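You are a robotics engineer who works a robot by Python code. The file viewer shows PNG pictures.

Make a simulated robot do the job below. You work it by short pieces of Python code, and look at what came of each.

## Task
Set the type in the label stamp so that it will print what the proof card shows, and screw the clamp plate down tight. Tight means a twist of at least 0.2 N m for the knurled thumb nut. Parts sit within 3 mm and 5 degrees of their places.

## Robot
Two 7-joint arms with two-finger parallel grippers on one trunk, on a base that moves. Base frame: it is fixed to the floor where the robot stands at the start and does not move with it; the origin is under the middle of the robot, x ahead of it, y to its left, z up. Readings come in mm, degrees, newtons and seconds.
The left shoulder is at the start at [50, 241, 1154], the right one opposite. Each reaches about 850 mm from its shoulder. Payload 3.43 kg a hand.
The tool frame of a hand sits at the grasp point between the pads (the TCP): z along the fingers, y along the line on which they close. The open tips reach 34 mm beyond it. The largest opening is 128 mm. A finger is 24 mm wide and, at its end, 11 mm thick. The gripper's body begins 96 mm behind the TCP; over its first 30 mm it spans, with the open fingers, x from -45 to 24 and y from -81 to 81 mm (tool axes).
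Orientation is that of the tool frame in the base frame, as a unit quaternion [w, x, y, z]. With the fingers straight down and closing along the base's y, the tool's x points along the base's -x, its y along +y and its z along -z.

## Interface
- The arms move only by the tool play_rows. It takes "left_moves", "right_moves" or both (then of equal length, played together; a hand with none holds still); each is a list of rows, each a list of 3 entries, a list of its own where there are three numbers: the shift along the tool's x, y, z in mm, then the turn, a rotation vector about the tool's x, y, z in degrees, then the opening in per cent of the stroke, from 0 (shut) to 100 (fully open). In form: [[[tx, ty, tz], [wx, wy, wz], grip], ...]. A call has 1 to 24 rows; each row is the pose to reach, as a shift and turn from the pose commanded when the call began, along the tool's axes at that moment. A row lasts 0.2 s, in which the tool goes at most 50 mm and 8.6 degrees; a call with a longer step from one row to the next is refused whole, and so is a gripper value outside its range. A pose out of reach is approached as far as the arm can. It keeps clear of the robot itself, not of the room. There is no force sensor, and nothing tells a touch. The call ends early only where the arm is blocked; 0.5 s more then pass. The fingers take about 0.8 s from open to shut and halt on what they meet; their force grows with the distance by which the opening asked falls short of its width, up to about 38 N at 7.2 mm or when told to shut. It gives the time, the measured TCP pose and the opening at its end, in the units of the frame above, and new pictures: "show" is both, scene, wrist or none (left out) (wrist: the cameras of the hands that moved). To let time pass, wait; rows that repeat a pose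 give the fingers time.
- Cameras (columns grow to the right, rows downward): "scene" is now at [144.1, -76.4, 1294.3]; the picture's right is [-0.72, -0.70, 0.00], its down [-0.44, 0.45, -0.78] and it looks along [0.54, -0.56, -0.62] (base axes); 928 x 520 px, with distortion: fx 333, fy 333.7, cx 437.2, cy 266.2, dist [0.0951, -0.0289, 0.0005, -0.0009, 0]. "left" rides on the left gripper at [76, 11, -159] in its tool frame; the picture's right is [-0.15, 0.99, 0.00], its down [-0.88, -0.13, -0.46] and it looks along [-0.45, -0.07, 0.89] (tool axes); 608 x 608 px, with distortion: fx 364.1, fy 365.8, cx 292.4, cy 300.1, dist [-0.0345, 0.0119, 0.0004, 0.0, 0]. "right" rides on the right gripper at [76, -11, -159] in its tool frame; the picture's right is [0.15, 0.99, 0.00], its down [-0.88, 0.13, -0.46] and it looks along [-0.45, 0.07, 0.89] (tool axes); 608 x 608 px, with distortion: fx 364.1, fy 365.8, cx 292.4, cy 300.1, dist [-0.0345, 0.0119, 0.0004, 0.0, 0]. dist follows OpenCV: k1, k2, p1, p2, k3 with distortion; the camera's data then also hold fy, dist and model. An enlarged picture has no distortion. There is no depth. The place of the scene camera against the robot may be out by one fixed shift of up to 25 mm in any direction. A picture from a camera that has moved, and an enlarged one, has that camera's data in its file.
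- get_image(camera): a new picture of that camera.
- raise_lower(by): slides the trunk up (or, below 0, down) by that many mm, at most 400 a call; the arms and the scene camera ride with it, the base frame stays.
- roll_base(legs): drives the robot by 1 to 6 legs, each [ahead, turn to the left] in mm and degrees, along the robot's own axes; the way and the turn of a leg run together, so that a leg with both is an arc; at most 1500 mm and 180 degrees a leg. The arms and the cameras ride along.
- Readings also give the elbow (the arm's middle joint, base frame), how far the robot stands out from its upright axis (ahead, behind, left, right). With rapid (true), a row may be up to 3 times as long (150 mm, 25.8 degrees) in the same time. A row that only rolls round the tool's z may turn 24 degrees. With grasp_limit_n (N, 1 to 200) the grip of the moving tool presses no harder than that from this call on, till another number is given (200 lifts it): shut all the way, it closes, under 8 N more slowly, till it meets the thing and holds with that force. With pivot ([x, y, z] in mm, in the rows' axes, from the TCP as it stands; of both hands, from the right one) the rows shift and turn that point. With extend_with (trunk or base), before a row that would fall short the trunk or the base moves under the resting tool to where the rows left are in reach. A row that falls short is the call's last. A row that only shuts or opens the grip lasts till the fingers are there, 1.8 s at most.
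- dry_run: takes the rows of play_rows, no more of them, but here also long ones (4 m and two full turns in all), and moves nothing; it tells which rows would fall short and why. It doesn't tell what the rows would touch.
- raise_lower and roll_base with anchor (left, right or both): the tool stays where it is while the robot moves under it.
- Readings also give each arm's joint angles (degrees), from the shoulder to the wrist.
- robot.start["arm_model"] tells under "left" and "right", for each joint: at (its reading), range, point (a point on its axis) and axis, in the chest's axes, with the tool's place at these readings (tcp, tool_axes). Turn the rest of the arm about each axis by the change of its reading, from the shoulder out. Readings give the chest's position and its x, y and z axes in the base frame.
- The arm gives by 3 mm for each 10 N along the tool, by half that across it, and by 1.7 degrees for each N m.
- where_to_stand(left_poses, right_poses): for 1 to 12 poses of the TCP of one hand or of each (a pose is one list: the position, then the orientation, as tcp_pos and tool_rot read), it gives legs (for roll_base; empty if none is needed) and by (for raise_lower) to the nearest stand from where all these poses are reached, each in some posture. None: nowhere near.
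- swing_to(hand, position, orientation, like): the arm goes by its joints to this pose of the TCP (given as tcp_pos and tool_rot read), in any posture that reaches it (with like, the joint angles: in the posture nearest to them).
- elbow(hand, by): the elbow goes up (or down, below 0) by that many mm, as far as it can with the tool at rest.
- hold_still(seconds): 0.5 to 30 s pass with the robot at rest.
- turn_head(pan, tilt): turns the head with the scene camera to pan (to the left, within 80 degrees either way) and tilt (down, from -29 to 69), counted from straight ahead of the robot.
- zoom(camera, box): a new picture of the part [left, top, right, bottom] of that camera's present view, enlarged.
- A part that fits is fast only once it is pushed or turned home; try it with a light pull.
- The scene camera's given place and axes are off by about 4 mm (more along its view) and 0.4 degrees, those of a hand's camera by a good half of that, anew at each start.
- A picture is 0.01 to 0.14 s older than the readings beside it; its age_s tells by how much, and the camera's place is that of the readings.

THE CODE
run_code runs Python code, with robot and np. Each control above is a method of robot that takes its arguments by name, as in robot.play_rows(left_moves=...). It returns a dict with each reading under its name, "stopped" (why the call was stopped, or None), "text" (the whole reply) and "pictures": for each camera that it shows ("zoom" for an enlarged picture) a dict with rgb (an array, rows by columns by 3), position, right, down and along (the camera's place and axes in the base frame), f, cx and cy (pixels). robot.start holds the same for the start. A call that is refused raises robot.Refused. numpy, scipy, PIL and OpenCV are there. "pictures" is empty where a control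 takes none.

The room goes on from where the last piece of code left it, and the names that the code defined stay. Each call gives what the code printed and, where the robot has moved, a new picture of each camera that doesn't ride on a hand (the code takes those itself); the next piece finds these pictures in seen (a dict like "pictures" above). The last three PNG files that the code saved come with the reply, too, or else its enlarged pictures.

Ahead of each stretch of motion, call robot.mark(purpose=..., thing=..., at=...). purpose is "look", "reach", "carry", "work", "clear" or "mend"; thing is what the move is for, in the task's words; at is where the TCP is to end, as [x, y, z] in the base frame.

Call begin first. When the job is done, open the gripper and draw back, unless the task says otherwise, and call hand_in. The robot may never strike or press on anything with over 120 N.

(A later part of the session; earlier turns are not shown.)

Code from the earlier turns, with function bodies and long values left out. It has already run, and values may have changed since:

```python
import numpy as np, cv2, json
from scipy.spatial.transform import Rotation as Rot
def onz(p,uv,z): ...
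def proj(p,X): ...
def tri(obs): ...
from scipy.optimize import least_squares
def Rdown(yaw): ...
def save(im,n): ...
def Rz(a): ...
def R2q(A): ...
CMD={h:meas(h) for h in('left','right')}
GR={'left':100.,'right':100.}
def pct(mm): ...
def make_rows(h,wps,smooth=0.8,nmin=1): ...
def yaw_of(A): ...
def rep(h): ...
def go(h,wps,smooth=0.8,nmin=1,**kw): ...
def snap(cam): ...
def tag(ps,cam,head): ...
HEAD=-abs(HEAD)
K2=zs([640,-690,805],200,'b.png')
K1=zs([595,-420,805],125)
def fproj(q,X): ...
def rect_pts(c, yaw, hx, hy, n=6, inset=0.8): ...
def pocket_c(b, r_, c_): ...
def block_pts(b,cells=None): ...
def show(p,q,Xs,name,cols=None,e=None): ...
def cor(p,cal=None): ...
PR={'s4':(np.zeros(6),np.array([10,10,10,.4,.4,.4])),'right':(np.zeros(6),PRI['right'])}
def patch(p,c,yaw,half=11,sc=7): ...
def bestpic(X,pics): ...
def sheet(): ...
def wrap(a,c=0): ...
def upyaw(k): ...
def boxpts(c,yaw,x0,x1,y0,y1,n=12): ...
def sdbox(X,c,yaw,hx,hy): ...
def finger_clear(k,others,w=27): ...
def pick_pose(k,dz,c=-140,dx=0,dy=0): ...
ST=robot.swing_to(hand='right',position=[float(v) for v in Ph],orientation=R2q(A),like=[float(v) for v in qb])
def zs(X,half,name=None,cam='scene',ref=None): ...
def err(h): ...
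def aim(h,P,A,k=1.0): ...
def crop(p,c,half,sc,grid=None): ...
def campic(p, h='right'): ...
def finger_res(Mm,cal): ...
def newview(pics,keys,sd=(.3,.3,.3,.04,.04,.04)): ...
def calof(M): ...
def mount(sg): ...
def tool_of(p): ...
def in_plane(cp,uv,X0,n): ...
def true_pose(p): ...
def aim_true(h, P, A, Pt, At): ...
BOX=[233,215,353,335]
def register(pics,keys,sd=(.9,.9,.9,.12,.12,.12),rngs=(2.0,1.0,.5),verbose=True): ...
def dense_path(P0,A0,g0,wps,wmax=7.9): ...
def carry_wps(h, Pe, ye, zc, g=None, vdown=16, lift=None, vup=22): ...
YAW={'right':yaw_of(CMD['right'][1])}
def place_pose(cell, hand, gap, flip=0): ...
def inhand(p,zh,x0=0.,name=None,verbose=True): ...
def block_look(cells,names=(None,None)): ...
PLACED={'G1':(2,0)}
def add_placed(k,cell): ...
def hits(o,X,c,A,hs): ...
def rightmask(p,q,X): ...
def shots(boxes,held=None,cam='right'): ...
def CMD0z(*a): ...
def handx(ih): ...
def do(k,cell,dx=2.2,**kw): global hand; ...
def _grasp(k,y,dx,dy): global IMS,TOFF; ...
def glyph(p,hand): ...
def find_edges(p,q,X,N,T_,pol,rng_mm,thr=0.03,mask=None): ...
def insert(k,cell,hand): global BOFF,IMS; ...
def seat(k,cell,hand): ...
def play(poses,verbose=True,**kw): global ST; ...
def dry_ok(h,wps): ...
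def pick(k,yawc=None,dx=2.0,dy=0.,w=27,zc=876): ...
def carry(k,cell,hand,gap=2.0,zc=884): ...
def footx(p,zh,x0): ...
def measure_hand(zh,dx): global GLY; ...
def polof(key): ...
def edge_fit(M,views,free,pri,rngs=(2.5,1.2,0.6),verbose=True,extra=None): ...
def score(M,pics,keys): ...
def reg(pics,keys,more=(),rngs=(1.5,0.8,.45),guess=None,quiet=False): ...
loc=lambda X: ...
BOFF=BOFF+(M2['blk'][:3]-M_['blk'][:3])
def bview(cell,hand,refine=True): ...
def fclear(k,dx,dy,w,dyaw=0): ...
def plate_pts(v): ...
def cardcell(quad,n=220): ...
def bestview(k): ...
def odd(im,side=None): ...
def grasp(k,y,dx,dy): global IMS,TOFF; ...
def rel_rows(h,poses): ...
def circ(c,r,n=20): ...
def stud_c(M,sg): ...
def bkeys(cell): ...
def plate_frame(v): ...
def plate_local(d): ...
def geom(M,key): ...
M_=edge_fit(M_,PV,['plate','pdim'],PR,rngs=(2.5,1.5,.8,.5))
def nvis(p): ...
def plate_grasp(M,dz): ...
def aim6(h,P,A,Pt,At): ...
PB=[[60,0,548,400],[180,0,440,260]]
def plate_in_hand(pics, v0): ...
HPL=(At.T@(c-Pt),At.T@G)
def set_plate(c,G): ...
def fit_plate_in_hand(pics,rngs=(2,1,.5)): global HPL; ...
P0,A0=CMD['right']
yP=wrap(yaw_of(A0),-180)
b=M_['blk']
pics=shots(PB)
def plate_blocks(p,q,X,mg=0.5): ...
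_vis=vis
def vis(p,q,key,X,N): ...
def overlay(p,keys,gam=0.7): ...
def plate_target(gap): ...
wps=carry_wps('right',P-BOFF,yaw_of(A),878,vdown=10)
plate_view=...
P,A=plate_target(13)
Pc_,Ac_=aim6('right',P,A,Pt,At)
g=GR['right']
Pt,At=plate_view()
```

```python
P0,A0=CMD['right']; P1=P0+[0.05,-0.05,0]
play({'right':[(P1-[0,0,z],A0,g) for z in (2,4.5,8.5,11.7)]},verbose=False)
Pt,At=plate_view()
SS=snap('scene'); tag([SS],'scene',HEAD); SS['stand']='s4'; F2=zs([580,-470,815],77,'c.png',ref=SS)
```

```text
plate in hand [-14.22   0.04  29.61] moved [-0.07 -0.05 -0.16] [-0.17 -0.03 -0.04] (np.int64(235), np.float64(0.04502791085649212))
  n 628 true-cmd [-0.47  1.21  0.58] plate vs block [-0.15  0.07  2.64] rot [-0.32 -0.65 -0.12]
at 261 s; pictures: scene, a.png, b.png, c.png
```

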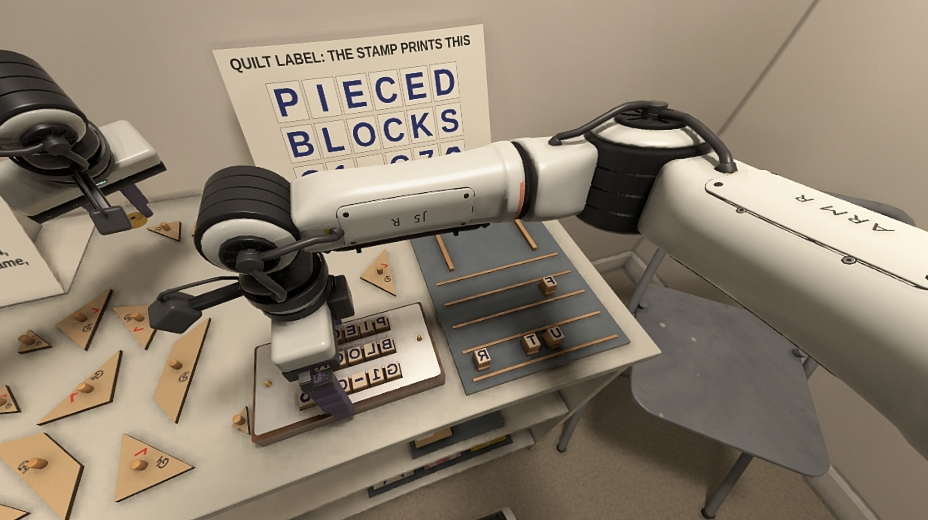

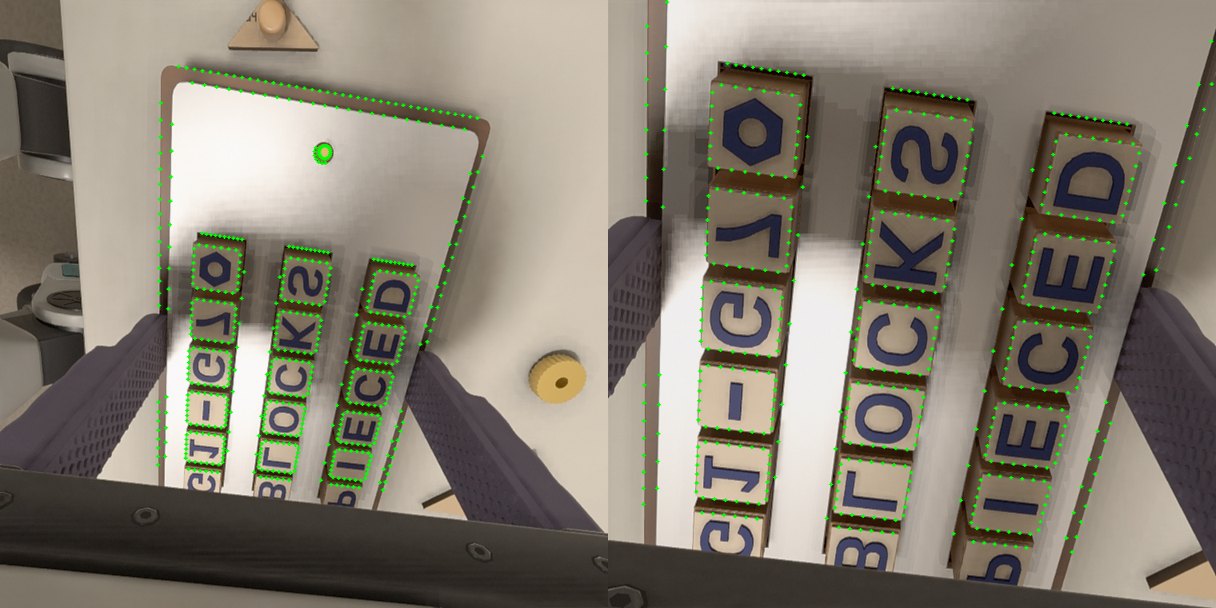

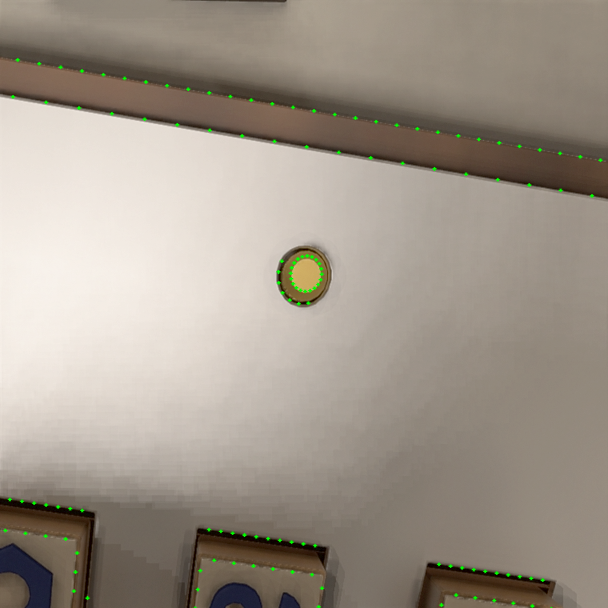

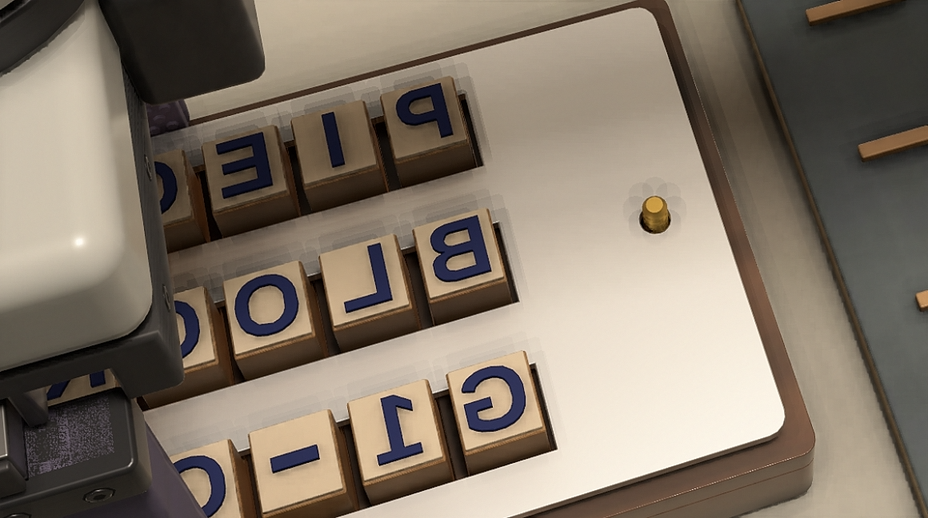

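```python
P0,A0=CMD['right']
robot.mark(purpose='clear',thing='clamp plate',at=[float(v) for v in P0-[0,0,.7]])
play({'right':[(P0-[0,0,.7],A0,g),(P0-[0,0,.7],A0,pct(123))]})
pics=shots([[60,0,548,400],[170,140,430,400]]); keys=['out','stud']+['q_'+j for j in PLACED]
Pt,At,n,per=reg(pics,keys,guess=np.array([-.4,1.2,.6]))
b=M_['blk']; M_['plate']=np.r_[b[:3]+[0,0,3],b[3],0,0]; PR['plate']=(M_['plate'].copy(),np.array([2,2,2,2,2,2.]))
M_=edge_fit(M_,[(p,['plate']) for p in pics],['plate'],PR,rngs=(1,.5)); print('plate vs block',((M_['plate'][:3]-b[:3])@Rz(b[3])).round(2))
save(np.hstack([overlay(p,keys+['plate']) for p in pics]),'a.png')
NP=shots([[455,255,557,357]])[0]; NP['stand']=pics[0]['stand']; save(NP['rgb'],'b.png')
SS=snap('scene'); tag([SS],'scene',HEAD); SS['stand']='s4'; print(proj(cor(SS),[[740,-422,792]]))
save(crop(K1,(355,40),40,8),'c.png')
```

```text
right t 261.7 P [ 587.7 -402.9  842.4] dP [ 0.2 -0.2  1.4] dR [-0.18 -0.12 -0.32] yaw -96.9 open 123.5 q [76.4, 5.2, -88.9, 94.2, -103.6, 91.3, -2.5] cz 1150.7
  reg [585, 583, 583, 587] 587 med 0.13 off [ 0.68 -1.26 -1.23  0.09  0.   -0.14] true-cmd [0.17 1.57 1.27] poor {}
n 218 median |r| 0.11
plate [ 5.8538e+02 -4.1537e+02  8.1019e+02 -6.6900e+00 -1.5000e-01 -4.6000e-01] sd [0.07 0.05 0.23 0.06 0.22 0.32]
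plate vs block [-0.18  0.26  3.17]
[[330.55949707 281.87704106]]
at 262 s; pictures: scene, a.png, b.png, c.png
```

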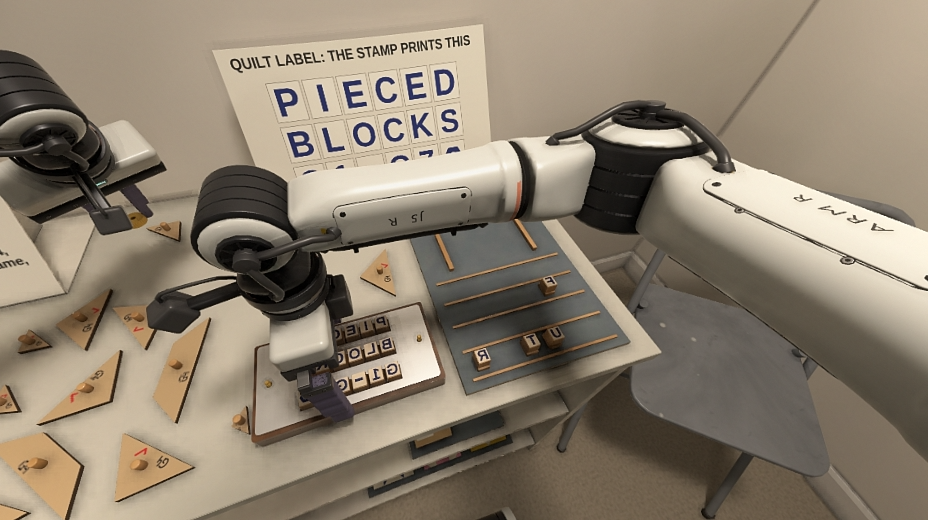

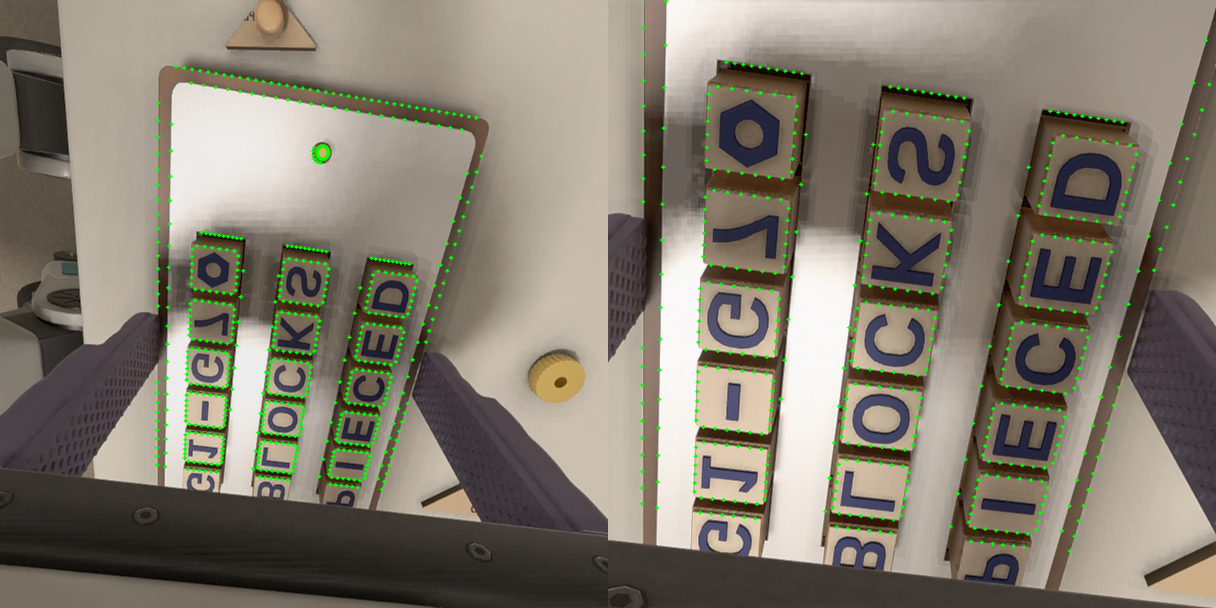

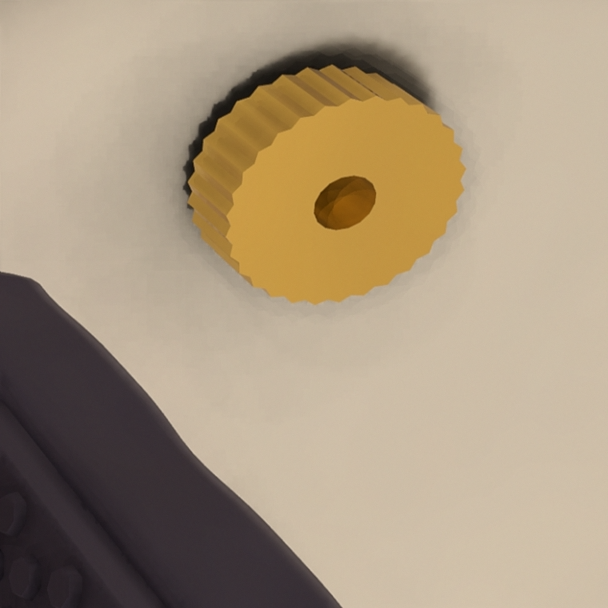

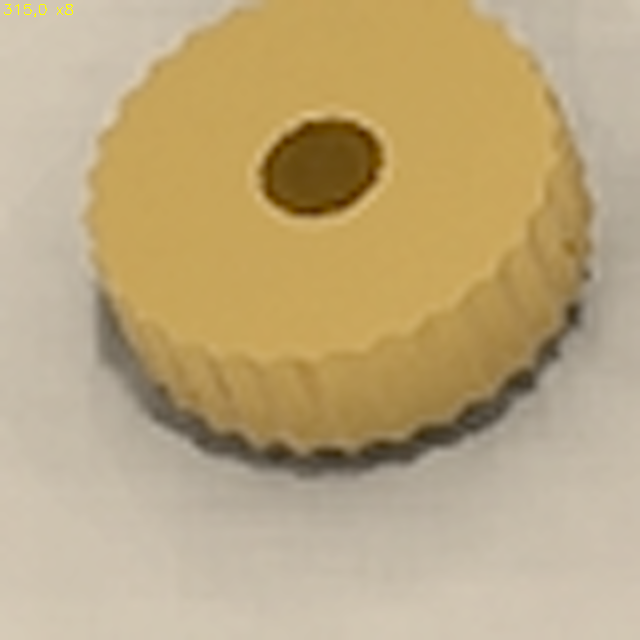

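```python
X,e=tri([(cor(NP),(345,202.5)),(cor(K1),(315+321/8-.5,166/8-.5)),(cor(K2),(68.5,304.5))]); print(X,e); NUT1=X.copy()
print('template',onz(cor(K2),[(136,286),(196,217),(220,328)],785).round())
print('tray foot',tri([(cor(NP),(345,202.5)),(cor(K1),(315+321/8-.5,166/8-.5))]))
yN=-50.; A=Rdown(yN); P=np.r_[NUT1[:2],NUT1[2]+34+7]
robot.mark(purpose='reach',thing='near thumb nut',at=[float(v) for v in P-[0,0,17]])
P0,A0=CMD['right']; TO=np.array([-.3,1.2,.3])
wps=[(P0+[0,0,32],A0,None,20),(np.r_[P0[:2]*.35+P[:2]*.65,876],Rdown(-66),pct(60)),(P-TO+[0,0,25],A,pct(38)),(P-TO,A,pct(38),18)]
if dry_ok('right',wps):
    go('right',wps,smooth=1.0); YAW['right']=yN
    pics=shots([BOX,[0,0,500,400]]); save(np.hstack([overlay(p,keys+['plate']) for p in pics]),'a.png')
    print(fproj(cor(pics[0]),NUT1))
```

```text
[ 732.4865219  -419.39179077  791.00024828] [0.12, 0.35, 0.35]
template [[ 733. -469.  785.]
 [ 779. -531.  785.]
 [ 673. -513.  785.]]
tray foot (array([ 732.05537305, -419.09330716,  791.66681429]), [0.09, 0.09])
right t 264.5 P [ 732.5 -421.1  832.2] dP [-0.3 -0.5  0.5] dR [-0.04 -0.36 -0.05] yaw -50.1 open 37.9 q [79.7, -4.6, -89.3, 54.3, -99.5, 85.0, -78.9] cz 1150.7
[[309.22419738 245.05048177]]
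at 265 s; pictures: scene, a.png
```

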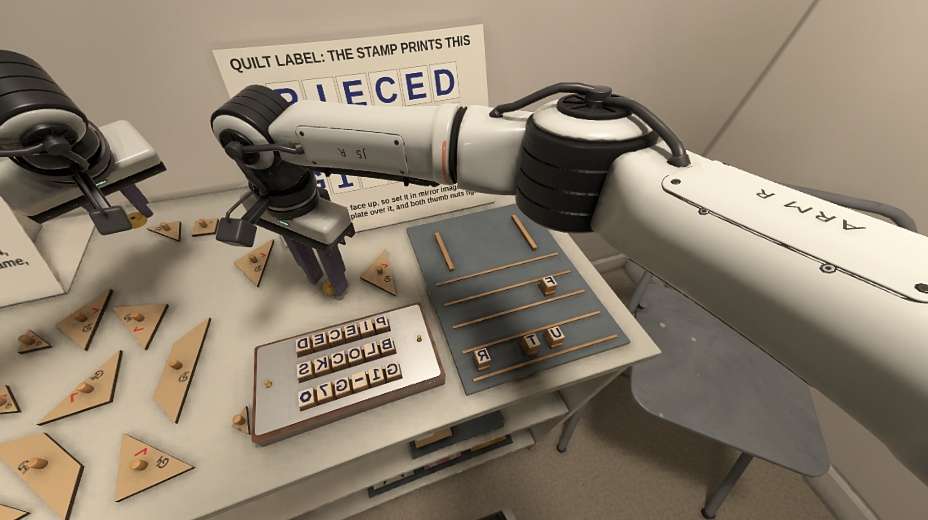

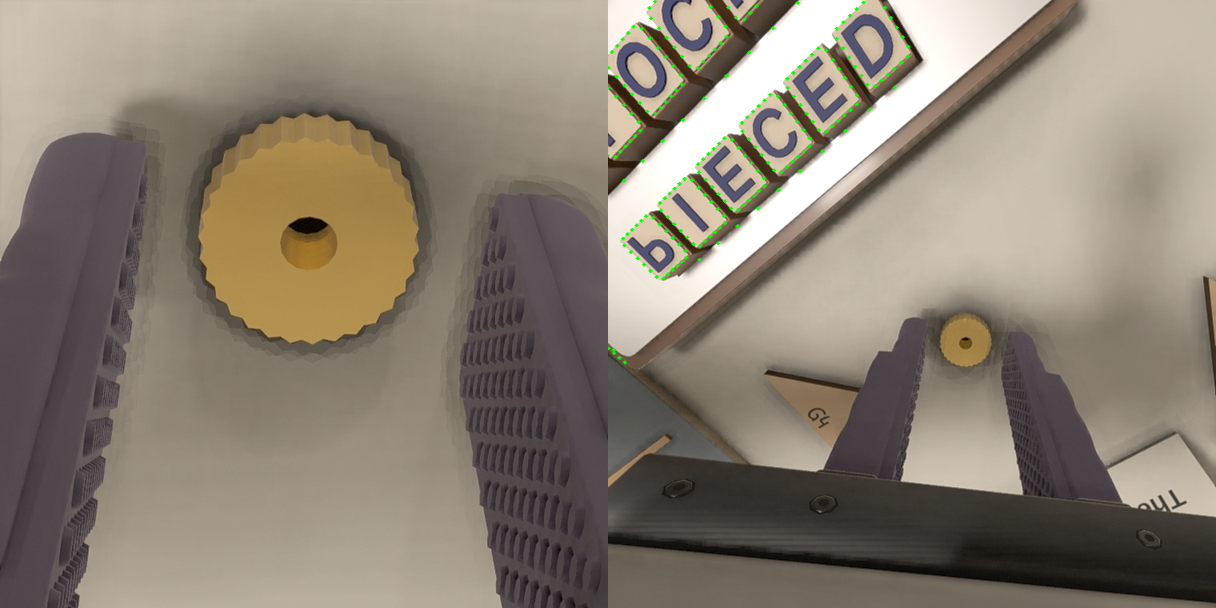

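```python
def nut_fit(p,z,x0=(0,0),free_z=False,verbose=True):
    # centre of the nut's top in tool axes, from the hole's rim and the knurl's far outline
    cq=cor(campic(p,p['cam'])); c=np.array([x0[0],x0[1],z],float); r=3.3
    for rg in (1.6,.8,.4):
        X,N,T_=circ(c,r,32); e,n,ok,_=find_edges(p,cq,X,N,T_,1,rg,thr=0.015)
        W=onz(cq,e[ok],c[2])[:,:2]
        s_=least_squares(lambda v:np.r_[np.linalg.norm(W-v[:2],axis=1)-v[2],(v[2]-3.3)*1.],[c[0],c[1],r],loss='cauchy',f_scale=.1); c[:2]=s_.x[:2]; r=s_.x[2]
    if verbose: print('  nut top in tool',c.round(2),'r %.2f'%r,'n',ok.sum(),'med %.2f'%np.median(np.abs(s_.fun)))
    return c
keys=['out']+['q_'+j for j in PLACED]
Pt,At,n,per=reg(pics,keys,guess=TO)
X,e=tri([(cor(NP),(345,202.5)),(cor(K1),(315+321/8-.5,166/8-.5)),(cor(pics[0]),(308.5,243))]); print(X,e)
c=nut_fit(pics[0],Pt[2]-X[2]); ZN=X[2]
P0,A0=CMD['right']; Pc_=P0+A0@[c[0],c[1],c[2]-25.0]
ps=make_rows('right',[(Pc_,A0,None,7)],smooth=0.8)
play({'right':ps+[(Pc_,A0,pct(16))]})
pics=shots([BOX,[0,0,500,400]]); Pt,At,n,per=reg(pics,keys,guess=TO)
HN=nut_fit(pics[0],Pt[2]-ZN); save(pics[0]['rgb'],'a.png')
SS=snap('scene'); tag([SS],'scene',HEAD); SS['stand']='s4'; F2=zs([732,-420,795],77,'b.png',ref=SS)
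```

```text
reg [110, 110, 111, 110] 111 med 0.09 off [ 0.14  0.06 -0.37  0.01 -0.02 -0.01] true-cmd [-0.83  1.19  0.31] poor {'q_D': 0.48}
[ 732.15138388 -419.070308    791.54741051] [0.12, 0.1, 0.09]
  nut top in tool [ 0.26  0.26 40.46] r 3.31 n 32 med 0.03
right t 266.2 P [ 733.2 -419.7  815.1] dP [ 0.4  0.5 -1.1] dR [-0.04 -0.36 -0.05] yaw -50.1 open 23.4 q [78.2, -5.4, -90.1, 52.4, -100.1, 83.5, -79.7] cz 1150.7
  reg [74, 74, 98, 74] 98 med 0.07 off [ 1.39  1.24 -0.31  0.05 -0.06 -0.04] true-cmd [-0.06  2.02 -0.32] poor {'q_E1': 0.46, 'q_D': 0.38}
  nut top in tool [-0.24  0.12 24.37] r 3.32 n 32 med 0.02
at 266 s; pictures: scene, a.png, b.png
```

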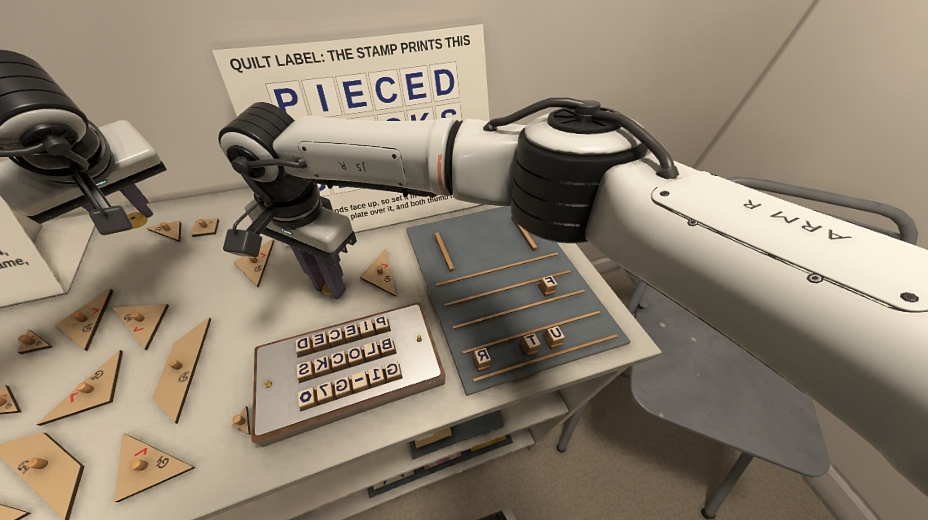

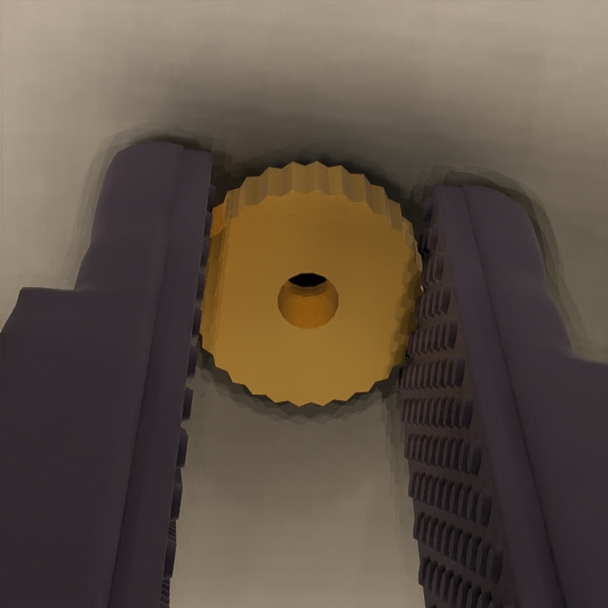

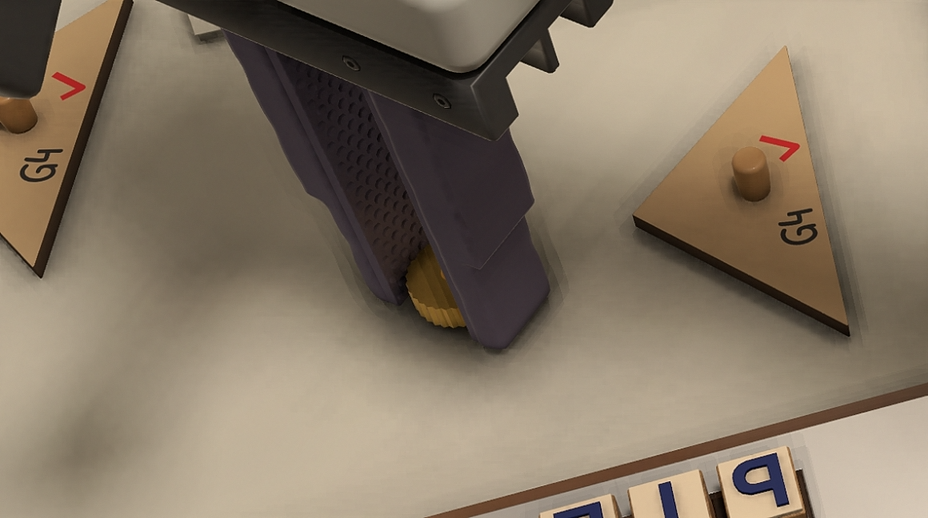

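```python
HNUT=12.0; M_['stud']=np.array([0,100.25,12.0,2.1])
def nut_target(sg,hn,A,gap): # gap: nut's underside above the stud's top
    return stud_c(M_,sg)+[0,0,gap+HNUT]-A@hn
yS=25.; A=Rdown(yS); P=nut_target(-1,HN,A,2.5); print(P)
robot.mark(purpose='carry',thing='near thumb nut',at=[float(v) for v in P-[0,0,4]])
wps=carry_wps('right',P-[-.7,1.0,0],yS,874,vdown=12,vup=26)
if dry_ok('right',wps):
    go('right',wps,smooth=1.0); YAW['right']=yS
    NK=['out','plate']+['q_'+j for j in PLACED]
    def nut_view(h,sg,hn,guess,name='a.png',boxes=None):
        pics=shots(boxes or [BOX,[40,10,540,400],[150,110,440,400]],held=hn-[0,0,4],cam=h)
        Pt,At,n,per=reg(pics,NK,guess=guess,quiet=True); c=nut_fit(pics[0],hn[2],hn[:2],verbose=False)
        d=Pt+At@c-stud_c(M_,sg)-[0,0,HNUT]
        print('  n',n,'true-cmd',(Pt-CMD[h][0]).round(2),'nut in tool',c.round(2),'nut vs stud',d.round(2),'open',ST[h+'_opening'],'axis',At[:,2].round(3))
        save(np.hstack([overlay(pics[0],NK),overlay(pics[1],NK)]),name); return Pt,At,d,pics
    Pt,At,d,pics=nut_view('right',-1,HN,np.array([-.7,1.,0]))
    def scene_zoom(X,name,half=60):
        SS=snap('scene'); tag([SS],'scene',HEAD); SS['stand']='s4'; return zs(X,half,name,ref=SS)
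    F2=scene_zoom(stud_c(M_,-1),'b.png')
```

```text
[ 574.05902658 -515.46142948  857.88992747]
right t 269.5 P [ 574.8 -516.9  856.9] dP [ 0.  -0.4 -1. ] dR [ 0.02 -0.11 -0.04] yaw 25.0 open 23.0 q [81.7, 26.9, -91.8, 111.2, -99.0, 87.4, -128.4] cz 1150.7
  n 349 true-cmd [-0.3   1.15 -0.04] nut in tool [-0.21  0.12 24.37] nut vs stud [0.35 0.15 2.46] open 23.0 axis [-0.001  0.001 -1.   ]
at 269 s; pictures: scene, a.png, b.png
```

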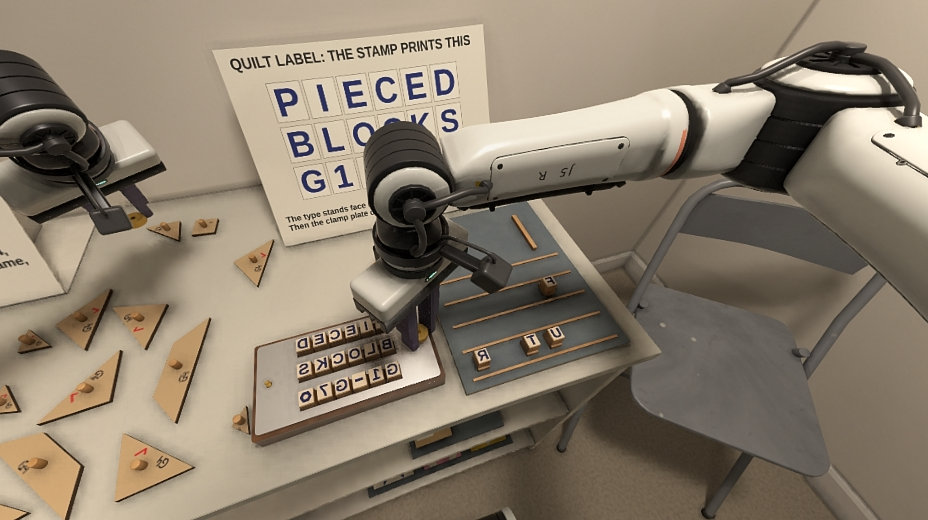

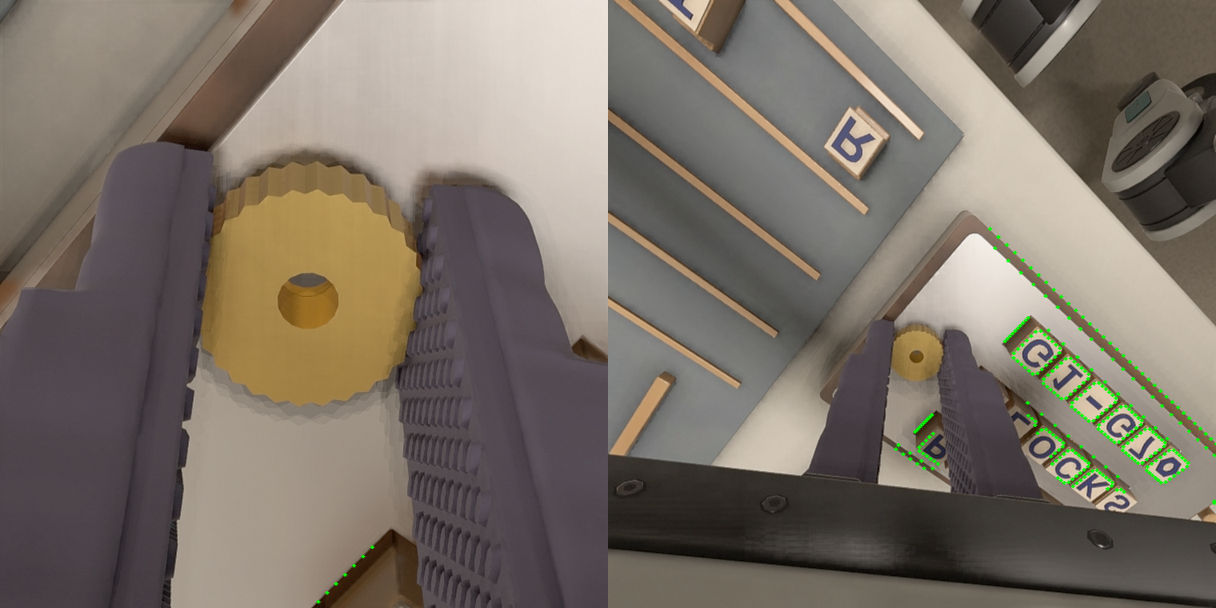

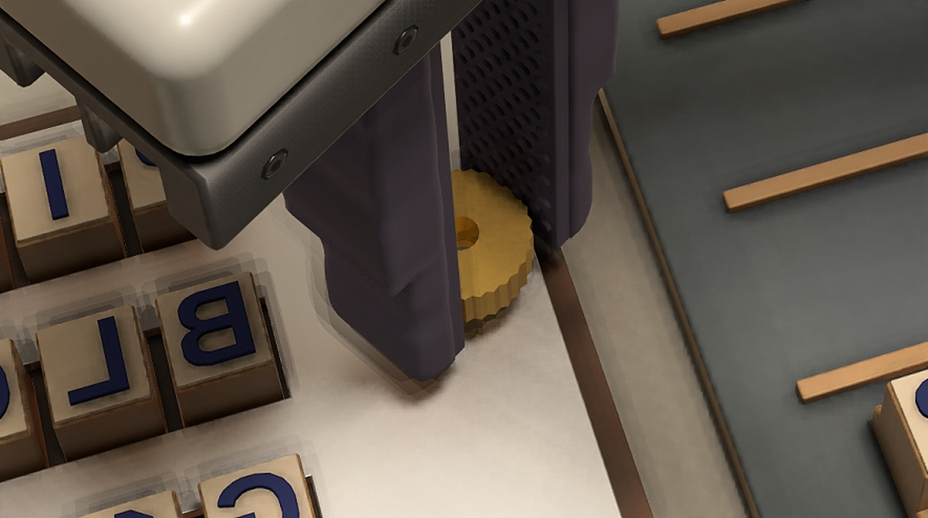

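```python
P0,A0=CMD['right']; P1=P0-[d[0],d[1],0]; gN=GR['right']
robot.mark(purpose='work',thing='near thumb nut (screw it on)',at=[float(v) for v in P1-[0,0,11]])
play({'right':[(P1-[0,0,z],A0,gN) for z in (1,3.2,5.5)]},verbose=False)
Pt,At,d,pics=nut_view('right',-1,HN,np.array([-.3,1.15,0])); F2=scene_zoom(stud_c(M_,-1),'b.png')
```

```text
n 308 true-cmd [-0.23  1.02  0.45] nut in tool [-0.21  0.11 24.37] nut vs stud [ 0.11 -0.17 -2.55] open 23.0 axis [ 0.    -0.001 -1.   ]
at 270 s; pictures: scene, a.png, b.png
```

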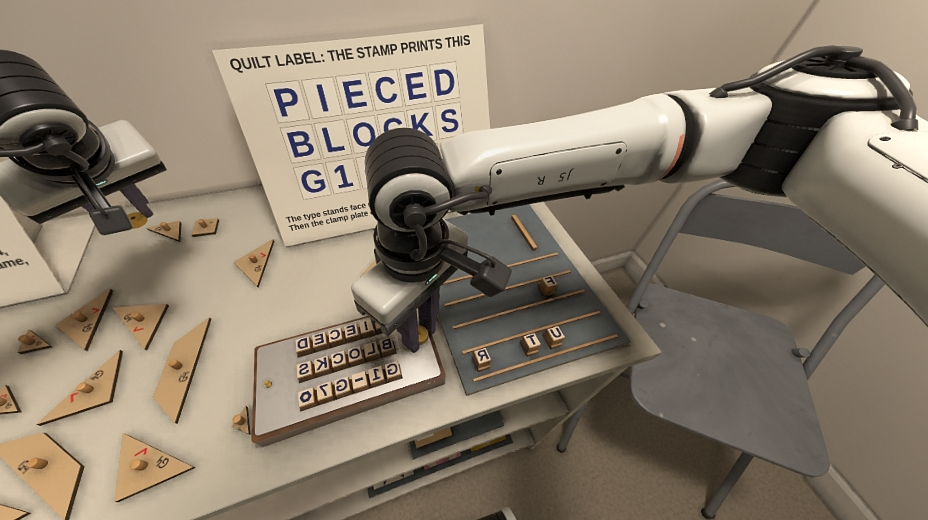

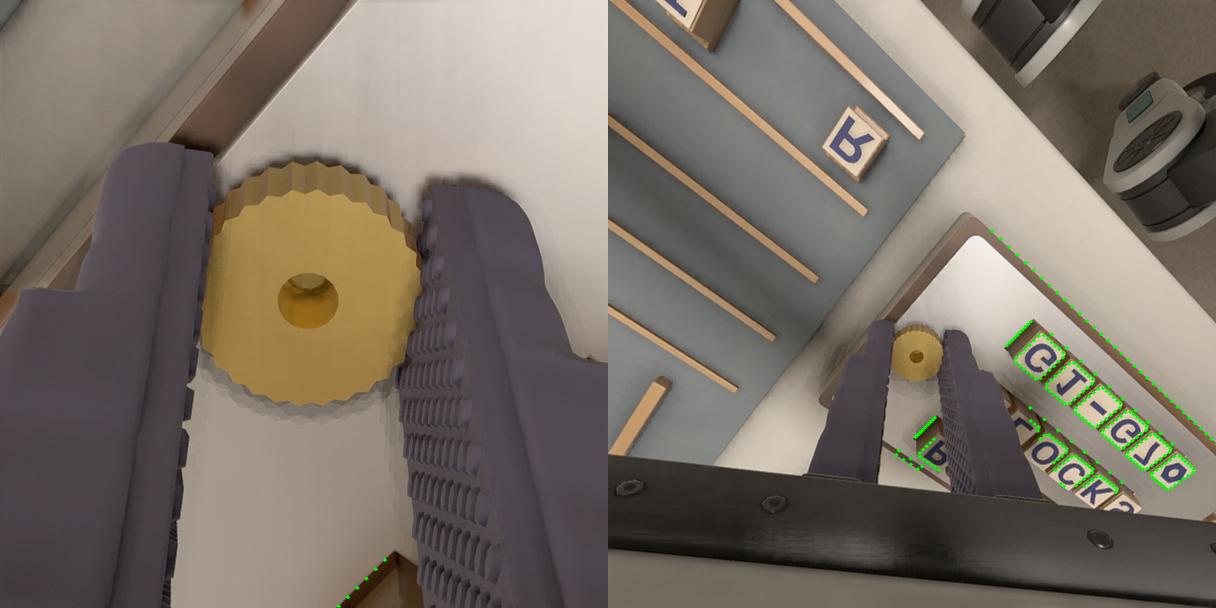

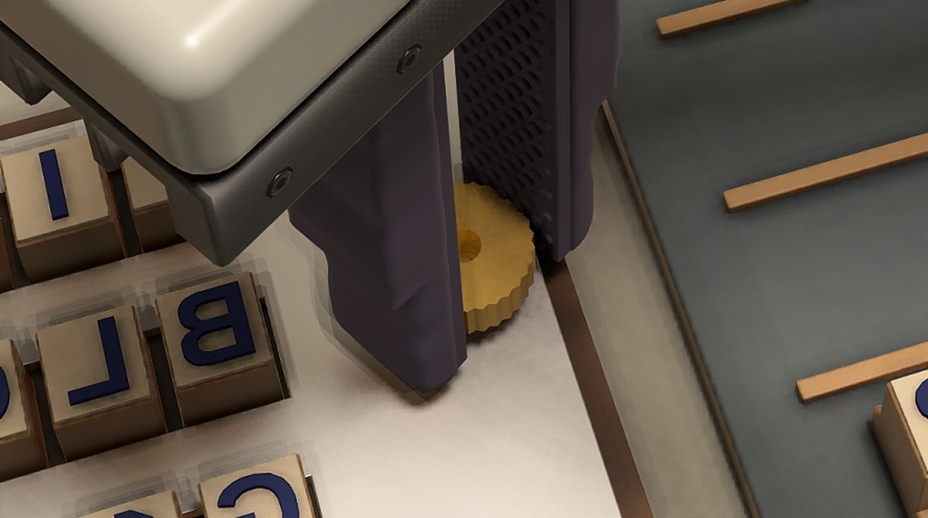

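```python
P0,A0=CMD['right']
play({'right':[(P0-[0,0,2.0],A0,gN)]},verbose=False)
Pt,At,d,pics=nut_view('right',-1,HN,np.array([-.3,1.1,.8]))
```

```text
n 304 true-cmd [-0.2   1.23  0.69] nut in tool [-0.19  0.1  24.37] nut vs stud [ 0.14  0.04 -4.31] open 23.0 axis [ 0.001 -0.    -1.   ]
at 271 s; pictures: scene, a.png
```

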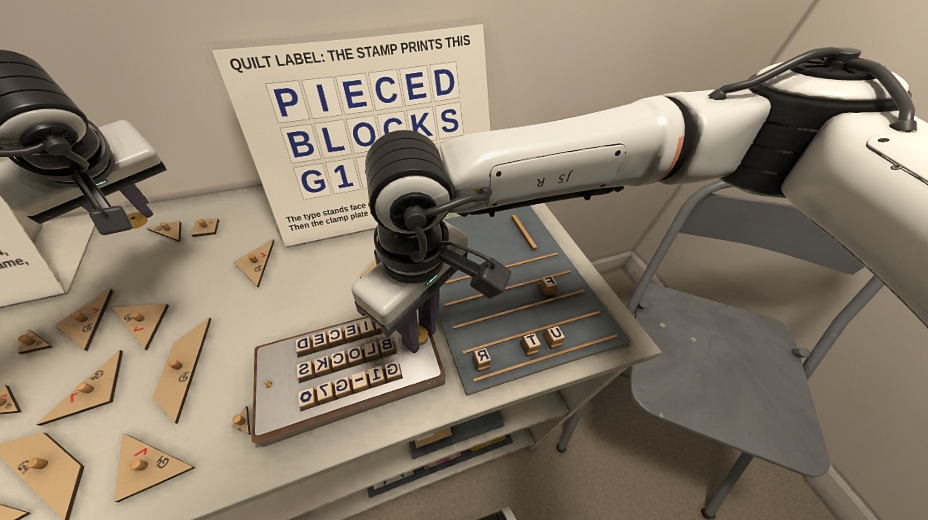

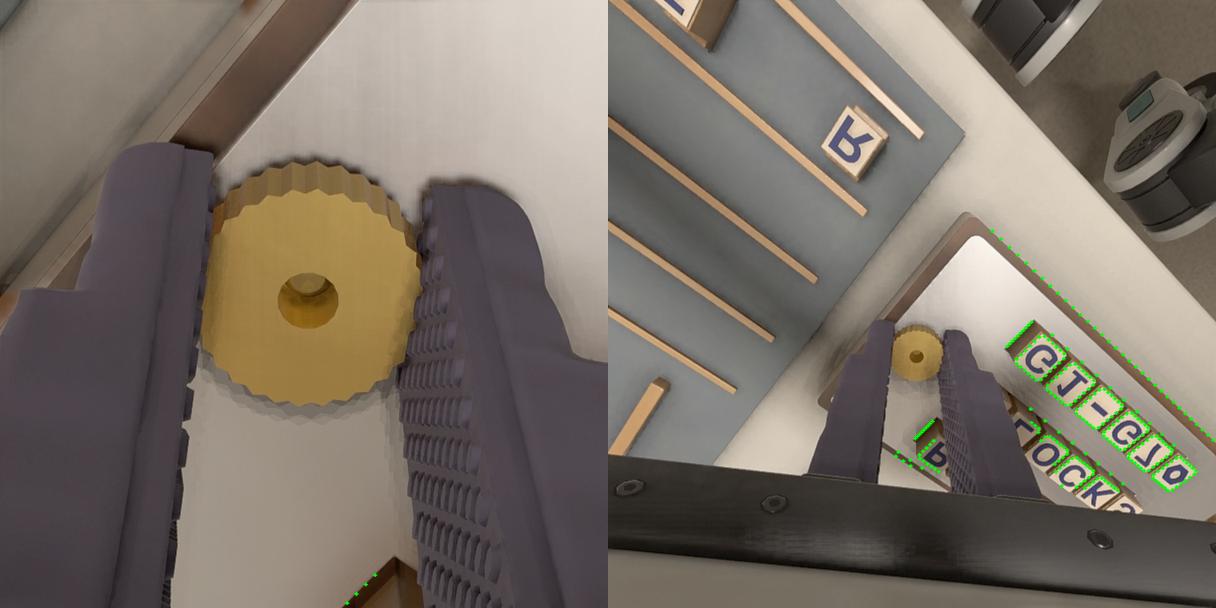

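```python
P0,A0=CMD['right']
play({'right':[(P0-[0,0,2.5],A0,gN)]},verbose=False)
Pt,At,d,pics=nut_view('right',-1,HN,np.array([-.2,1.2,1.5]))
```

```text
n 309 true-cmd [-0.21  1.2   3.2 ] nut in tool [-0.19  0.1  24.37] nut vs stud [ 0.14  0.02 -4.3 ] open 23.0 axis [ 0.001  0.    -1.   ]
at 271 s; pictures: scene, a.png
```

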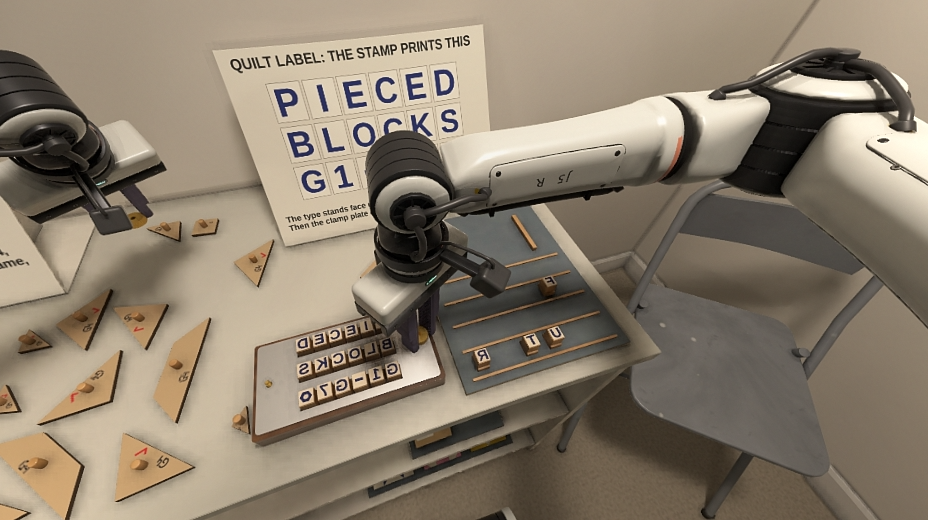

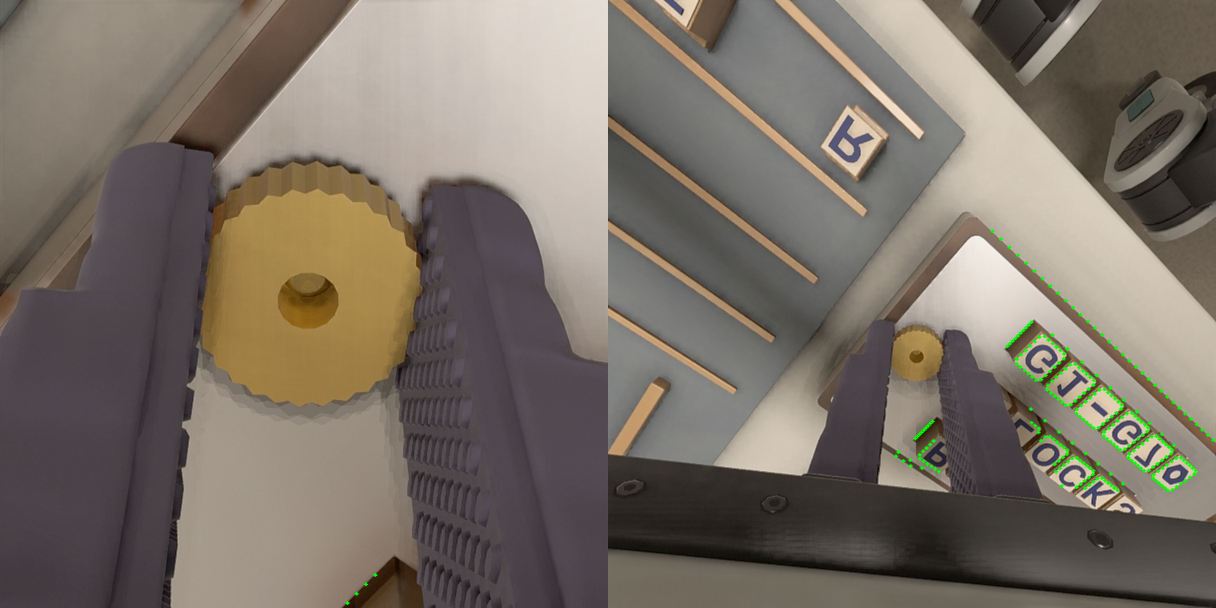

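```python
def roll_rows(h,deg,g,step=23.5,ease=True):
    P0,A0=CMD[h]; n=int(np.ceil(abs(deg)/step)); 
    return [(P0,A0@Rz(deg*(i+1)/n),g) for i in range(n)]
def roll(h,deg,g,pre=(),post=(),**kw):
    r=play({h:list(pre)+roll_rows(h,deg,g)+list(post)},verbose=False,**kw); YAW[h]=YAW[h]-deg; return r
roll('right',141,gN); rep('right')
Pt,At,d,pics=nut_view('right',-1,HN,np.array([-.2,1.2,2.6])); print('yaw lag',wrap(yaw_of(At)-yaw_of(CMD['right'][1])))
```

```text
right t 272.8 P [ 574.3 -516.5  850.4] dP [-0.1  0.1  2.5] dR [-0.16  0.04  0.42] yaw -115.6 open 23.0 q [72.7, 26.2, -83.2, 110.5, -104.9, 94.7, 10.4] cz 1151.5
  n 390 true-cmd [-0.14  1.77  2.5 ] nut in tool [-0.19  0.11 24.37] nut vs stud [ 0.05  0.08 -5.  ] open 23.0 axis [-0.001 -0.004 -1.   ]
yaw lag 0.39851052167034595
at 273 s; pictures: scene, a.png
```

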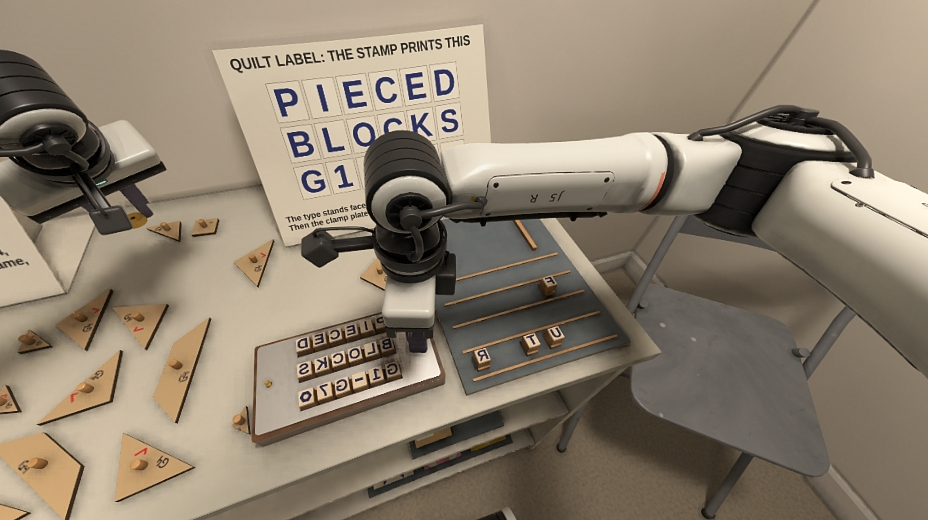

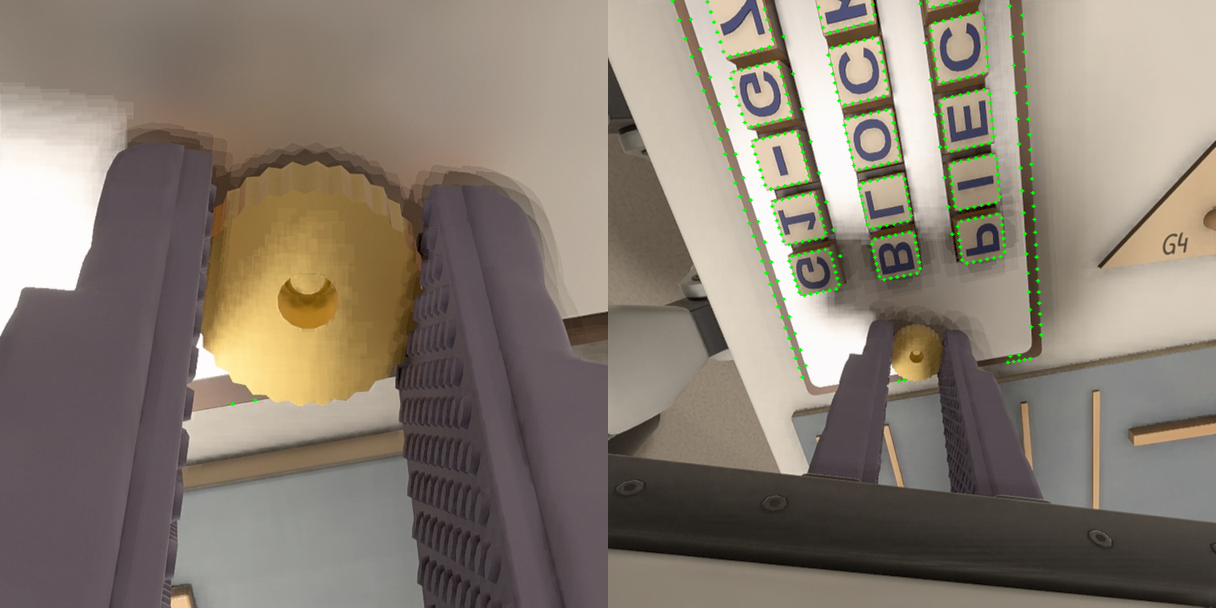

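```python
roll('right',150,gN); rep('right')
Pt,At,d,pics=nut_view('right',-1,HN,np.array([-.2,1.5,2.0])); print('yaw lag',wrap(yaw_of(At)-yaw_of(CMD['right'][1])))
F2=scene_zoom(stud_c(M_,-1),'b.png')
```

```text
right t 274.6 P [ 574.4 -517.5  849.9] dP [-0.  -0.9  2. ] dR [ 0.01 -0.16  0.05] yaw 94.1 open 23.0 q [61.6, 24.4, -71.7, 110.7, -112.6, 103.6, 157.3] cz 1154.5
  n 130 true-cmd [-0.2   1.28  1.97] nut in tool [-0.15  0.12 24.37] nut vs stud [-0.11  0.12 -5.53] open 23.0 axis [ 0.002  0.002 -1.   ]
yaw lag 0.033429050180046715
at 275 s; pictures: scene, a.png, b.png
```

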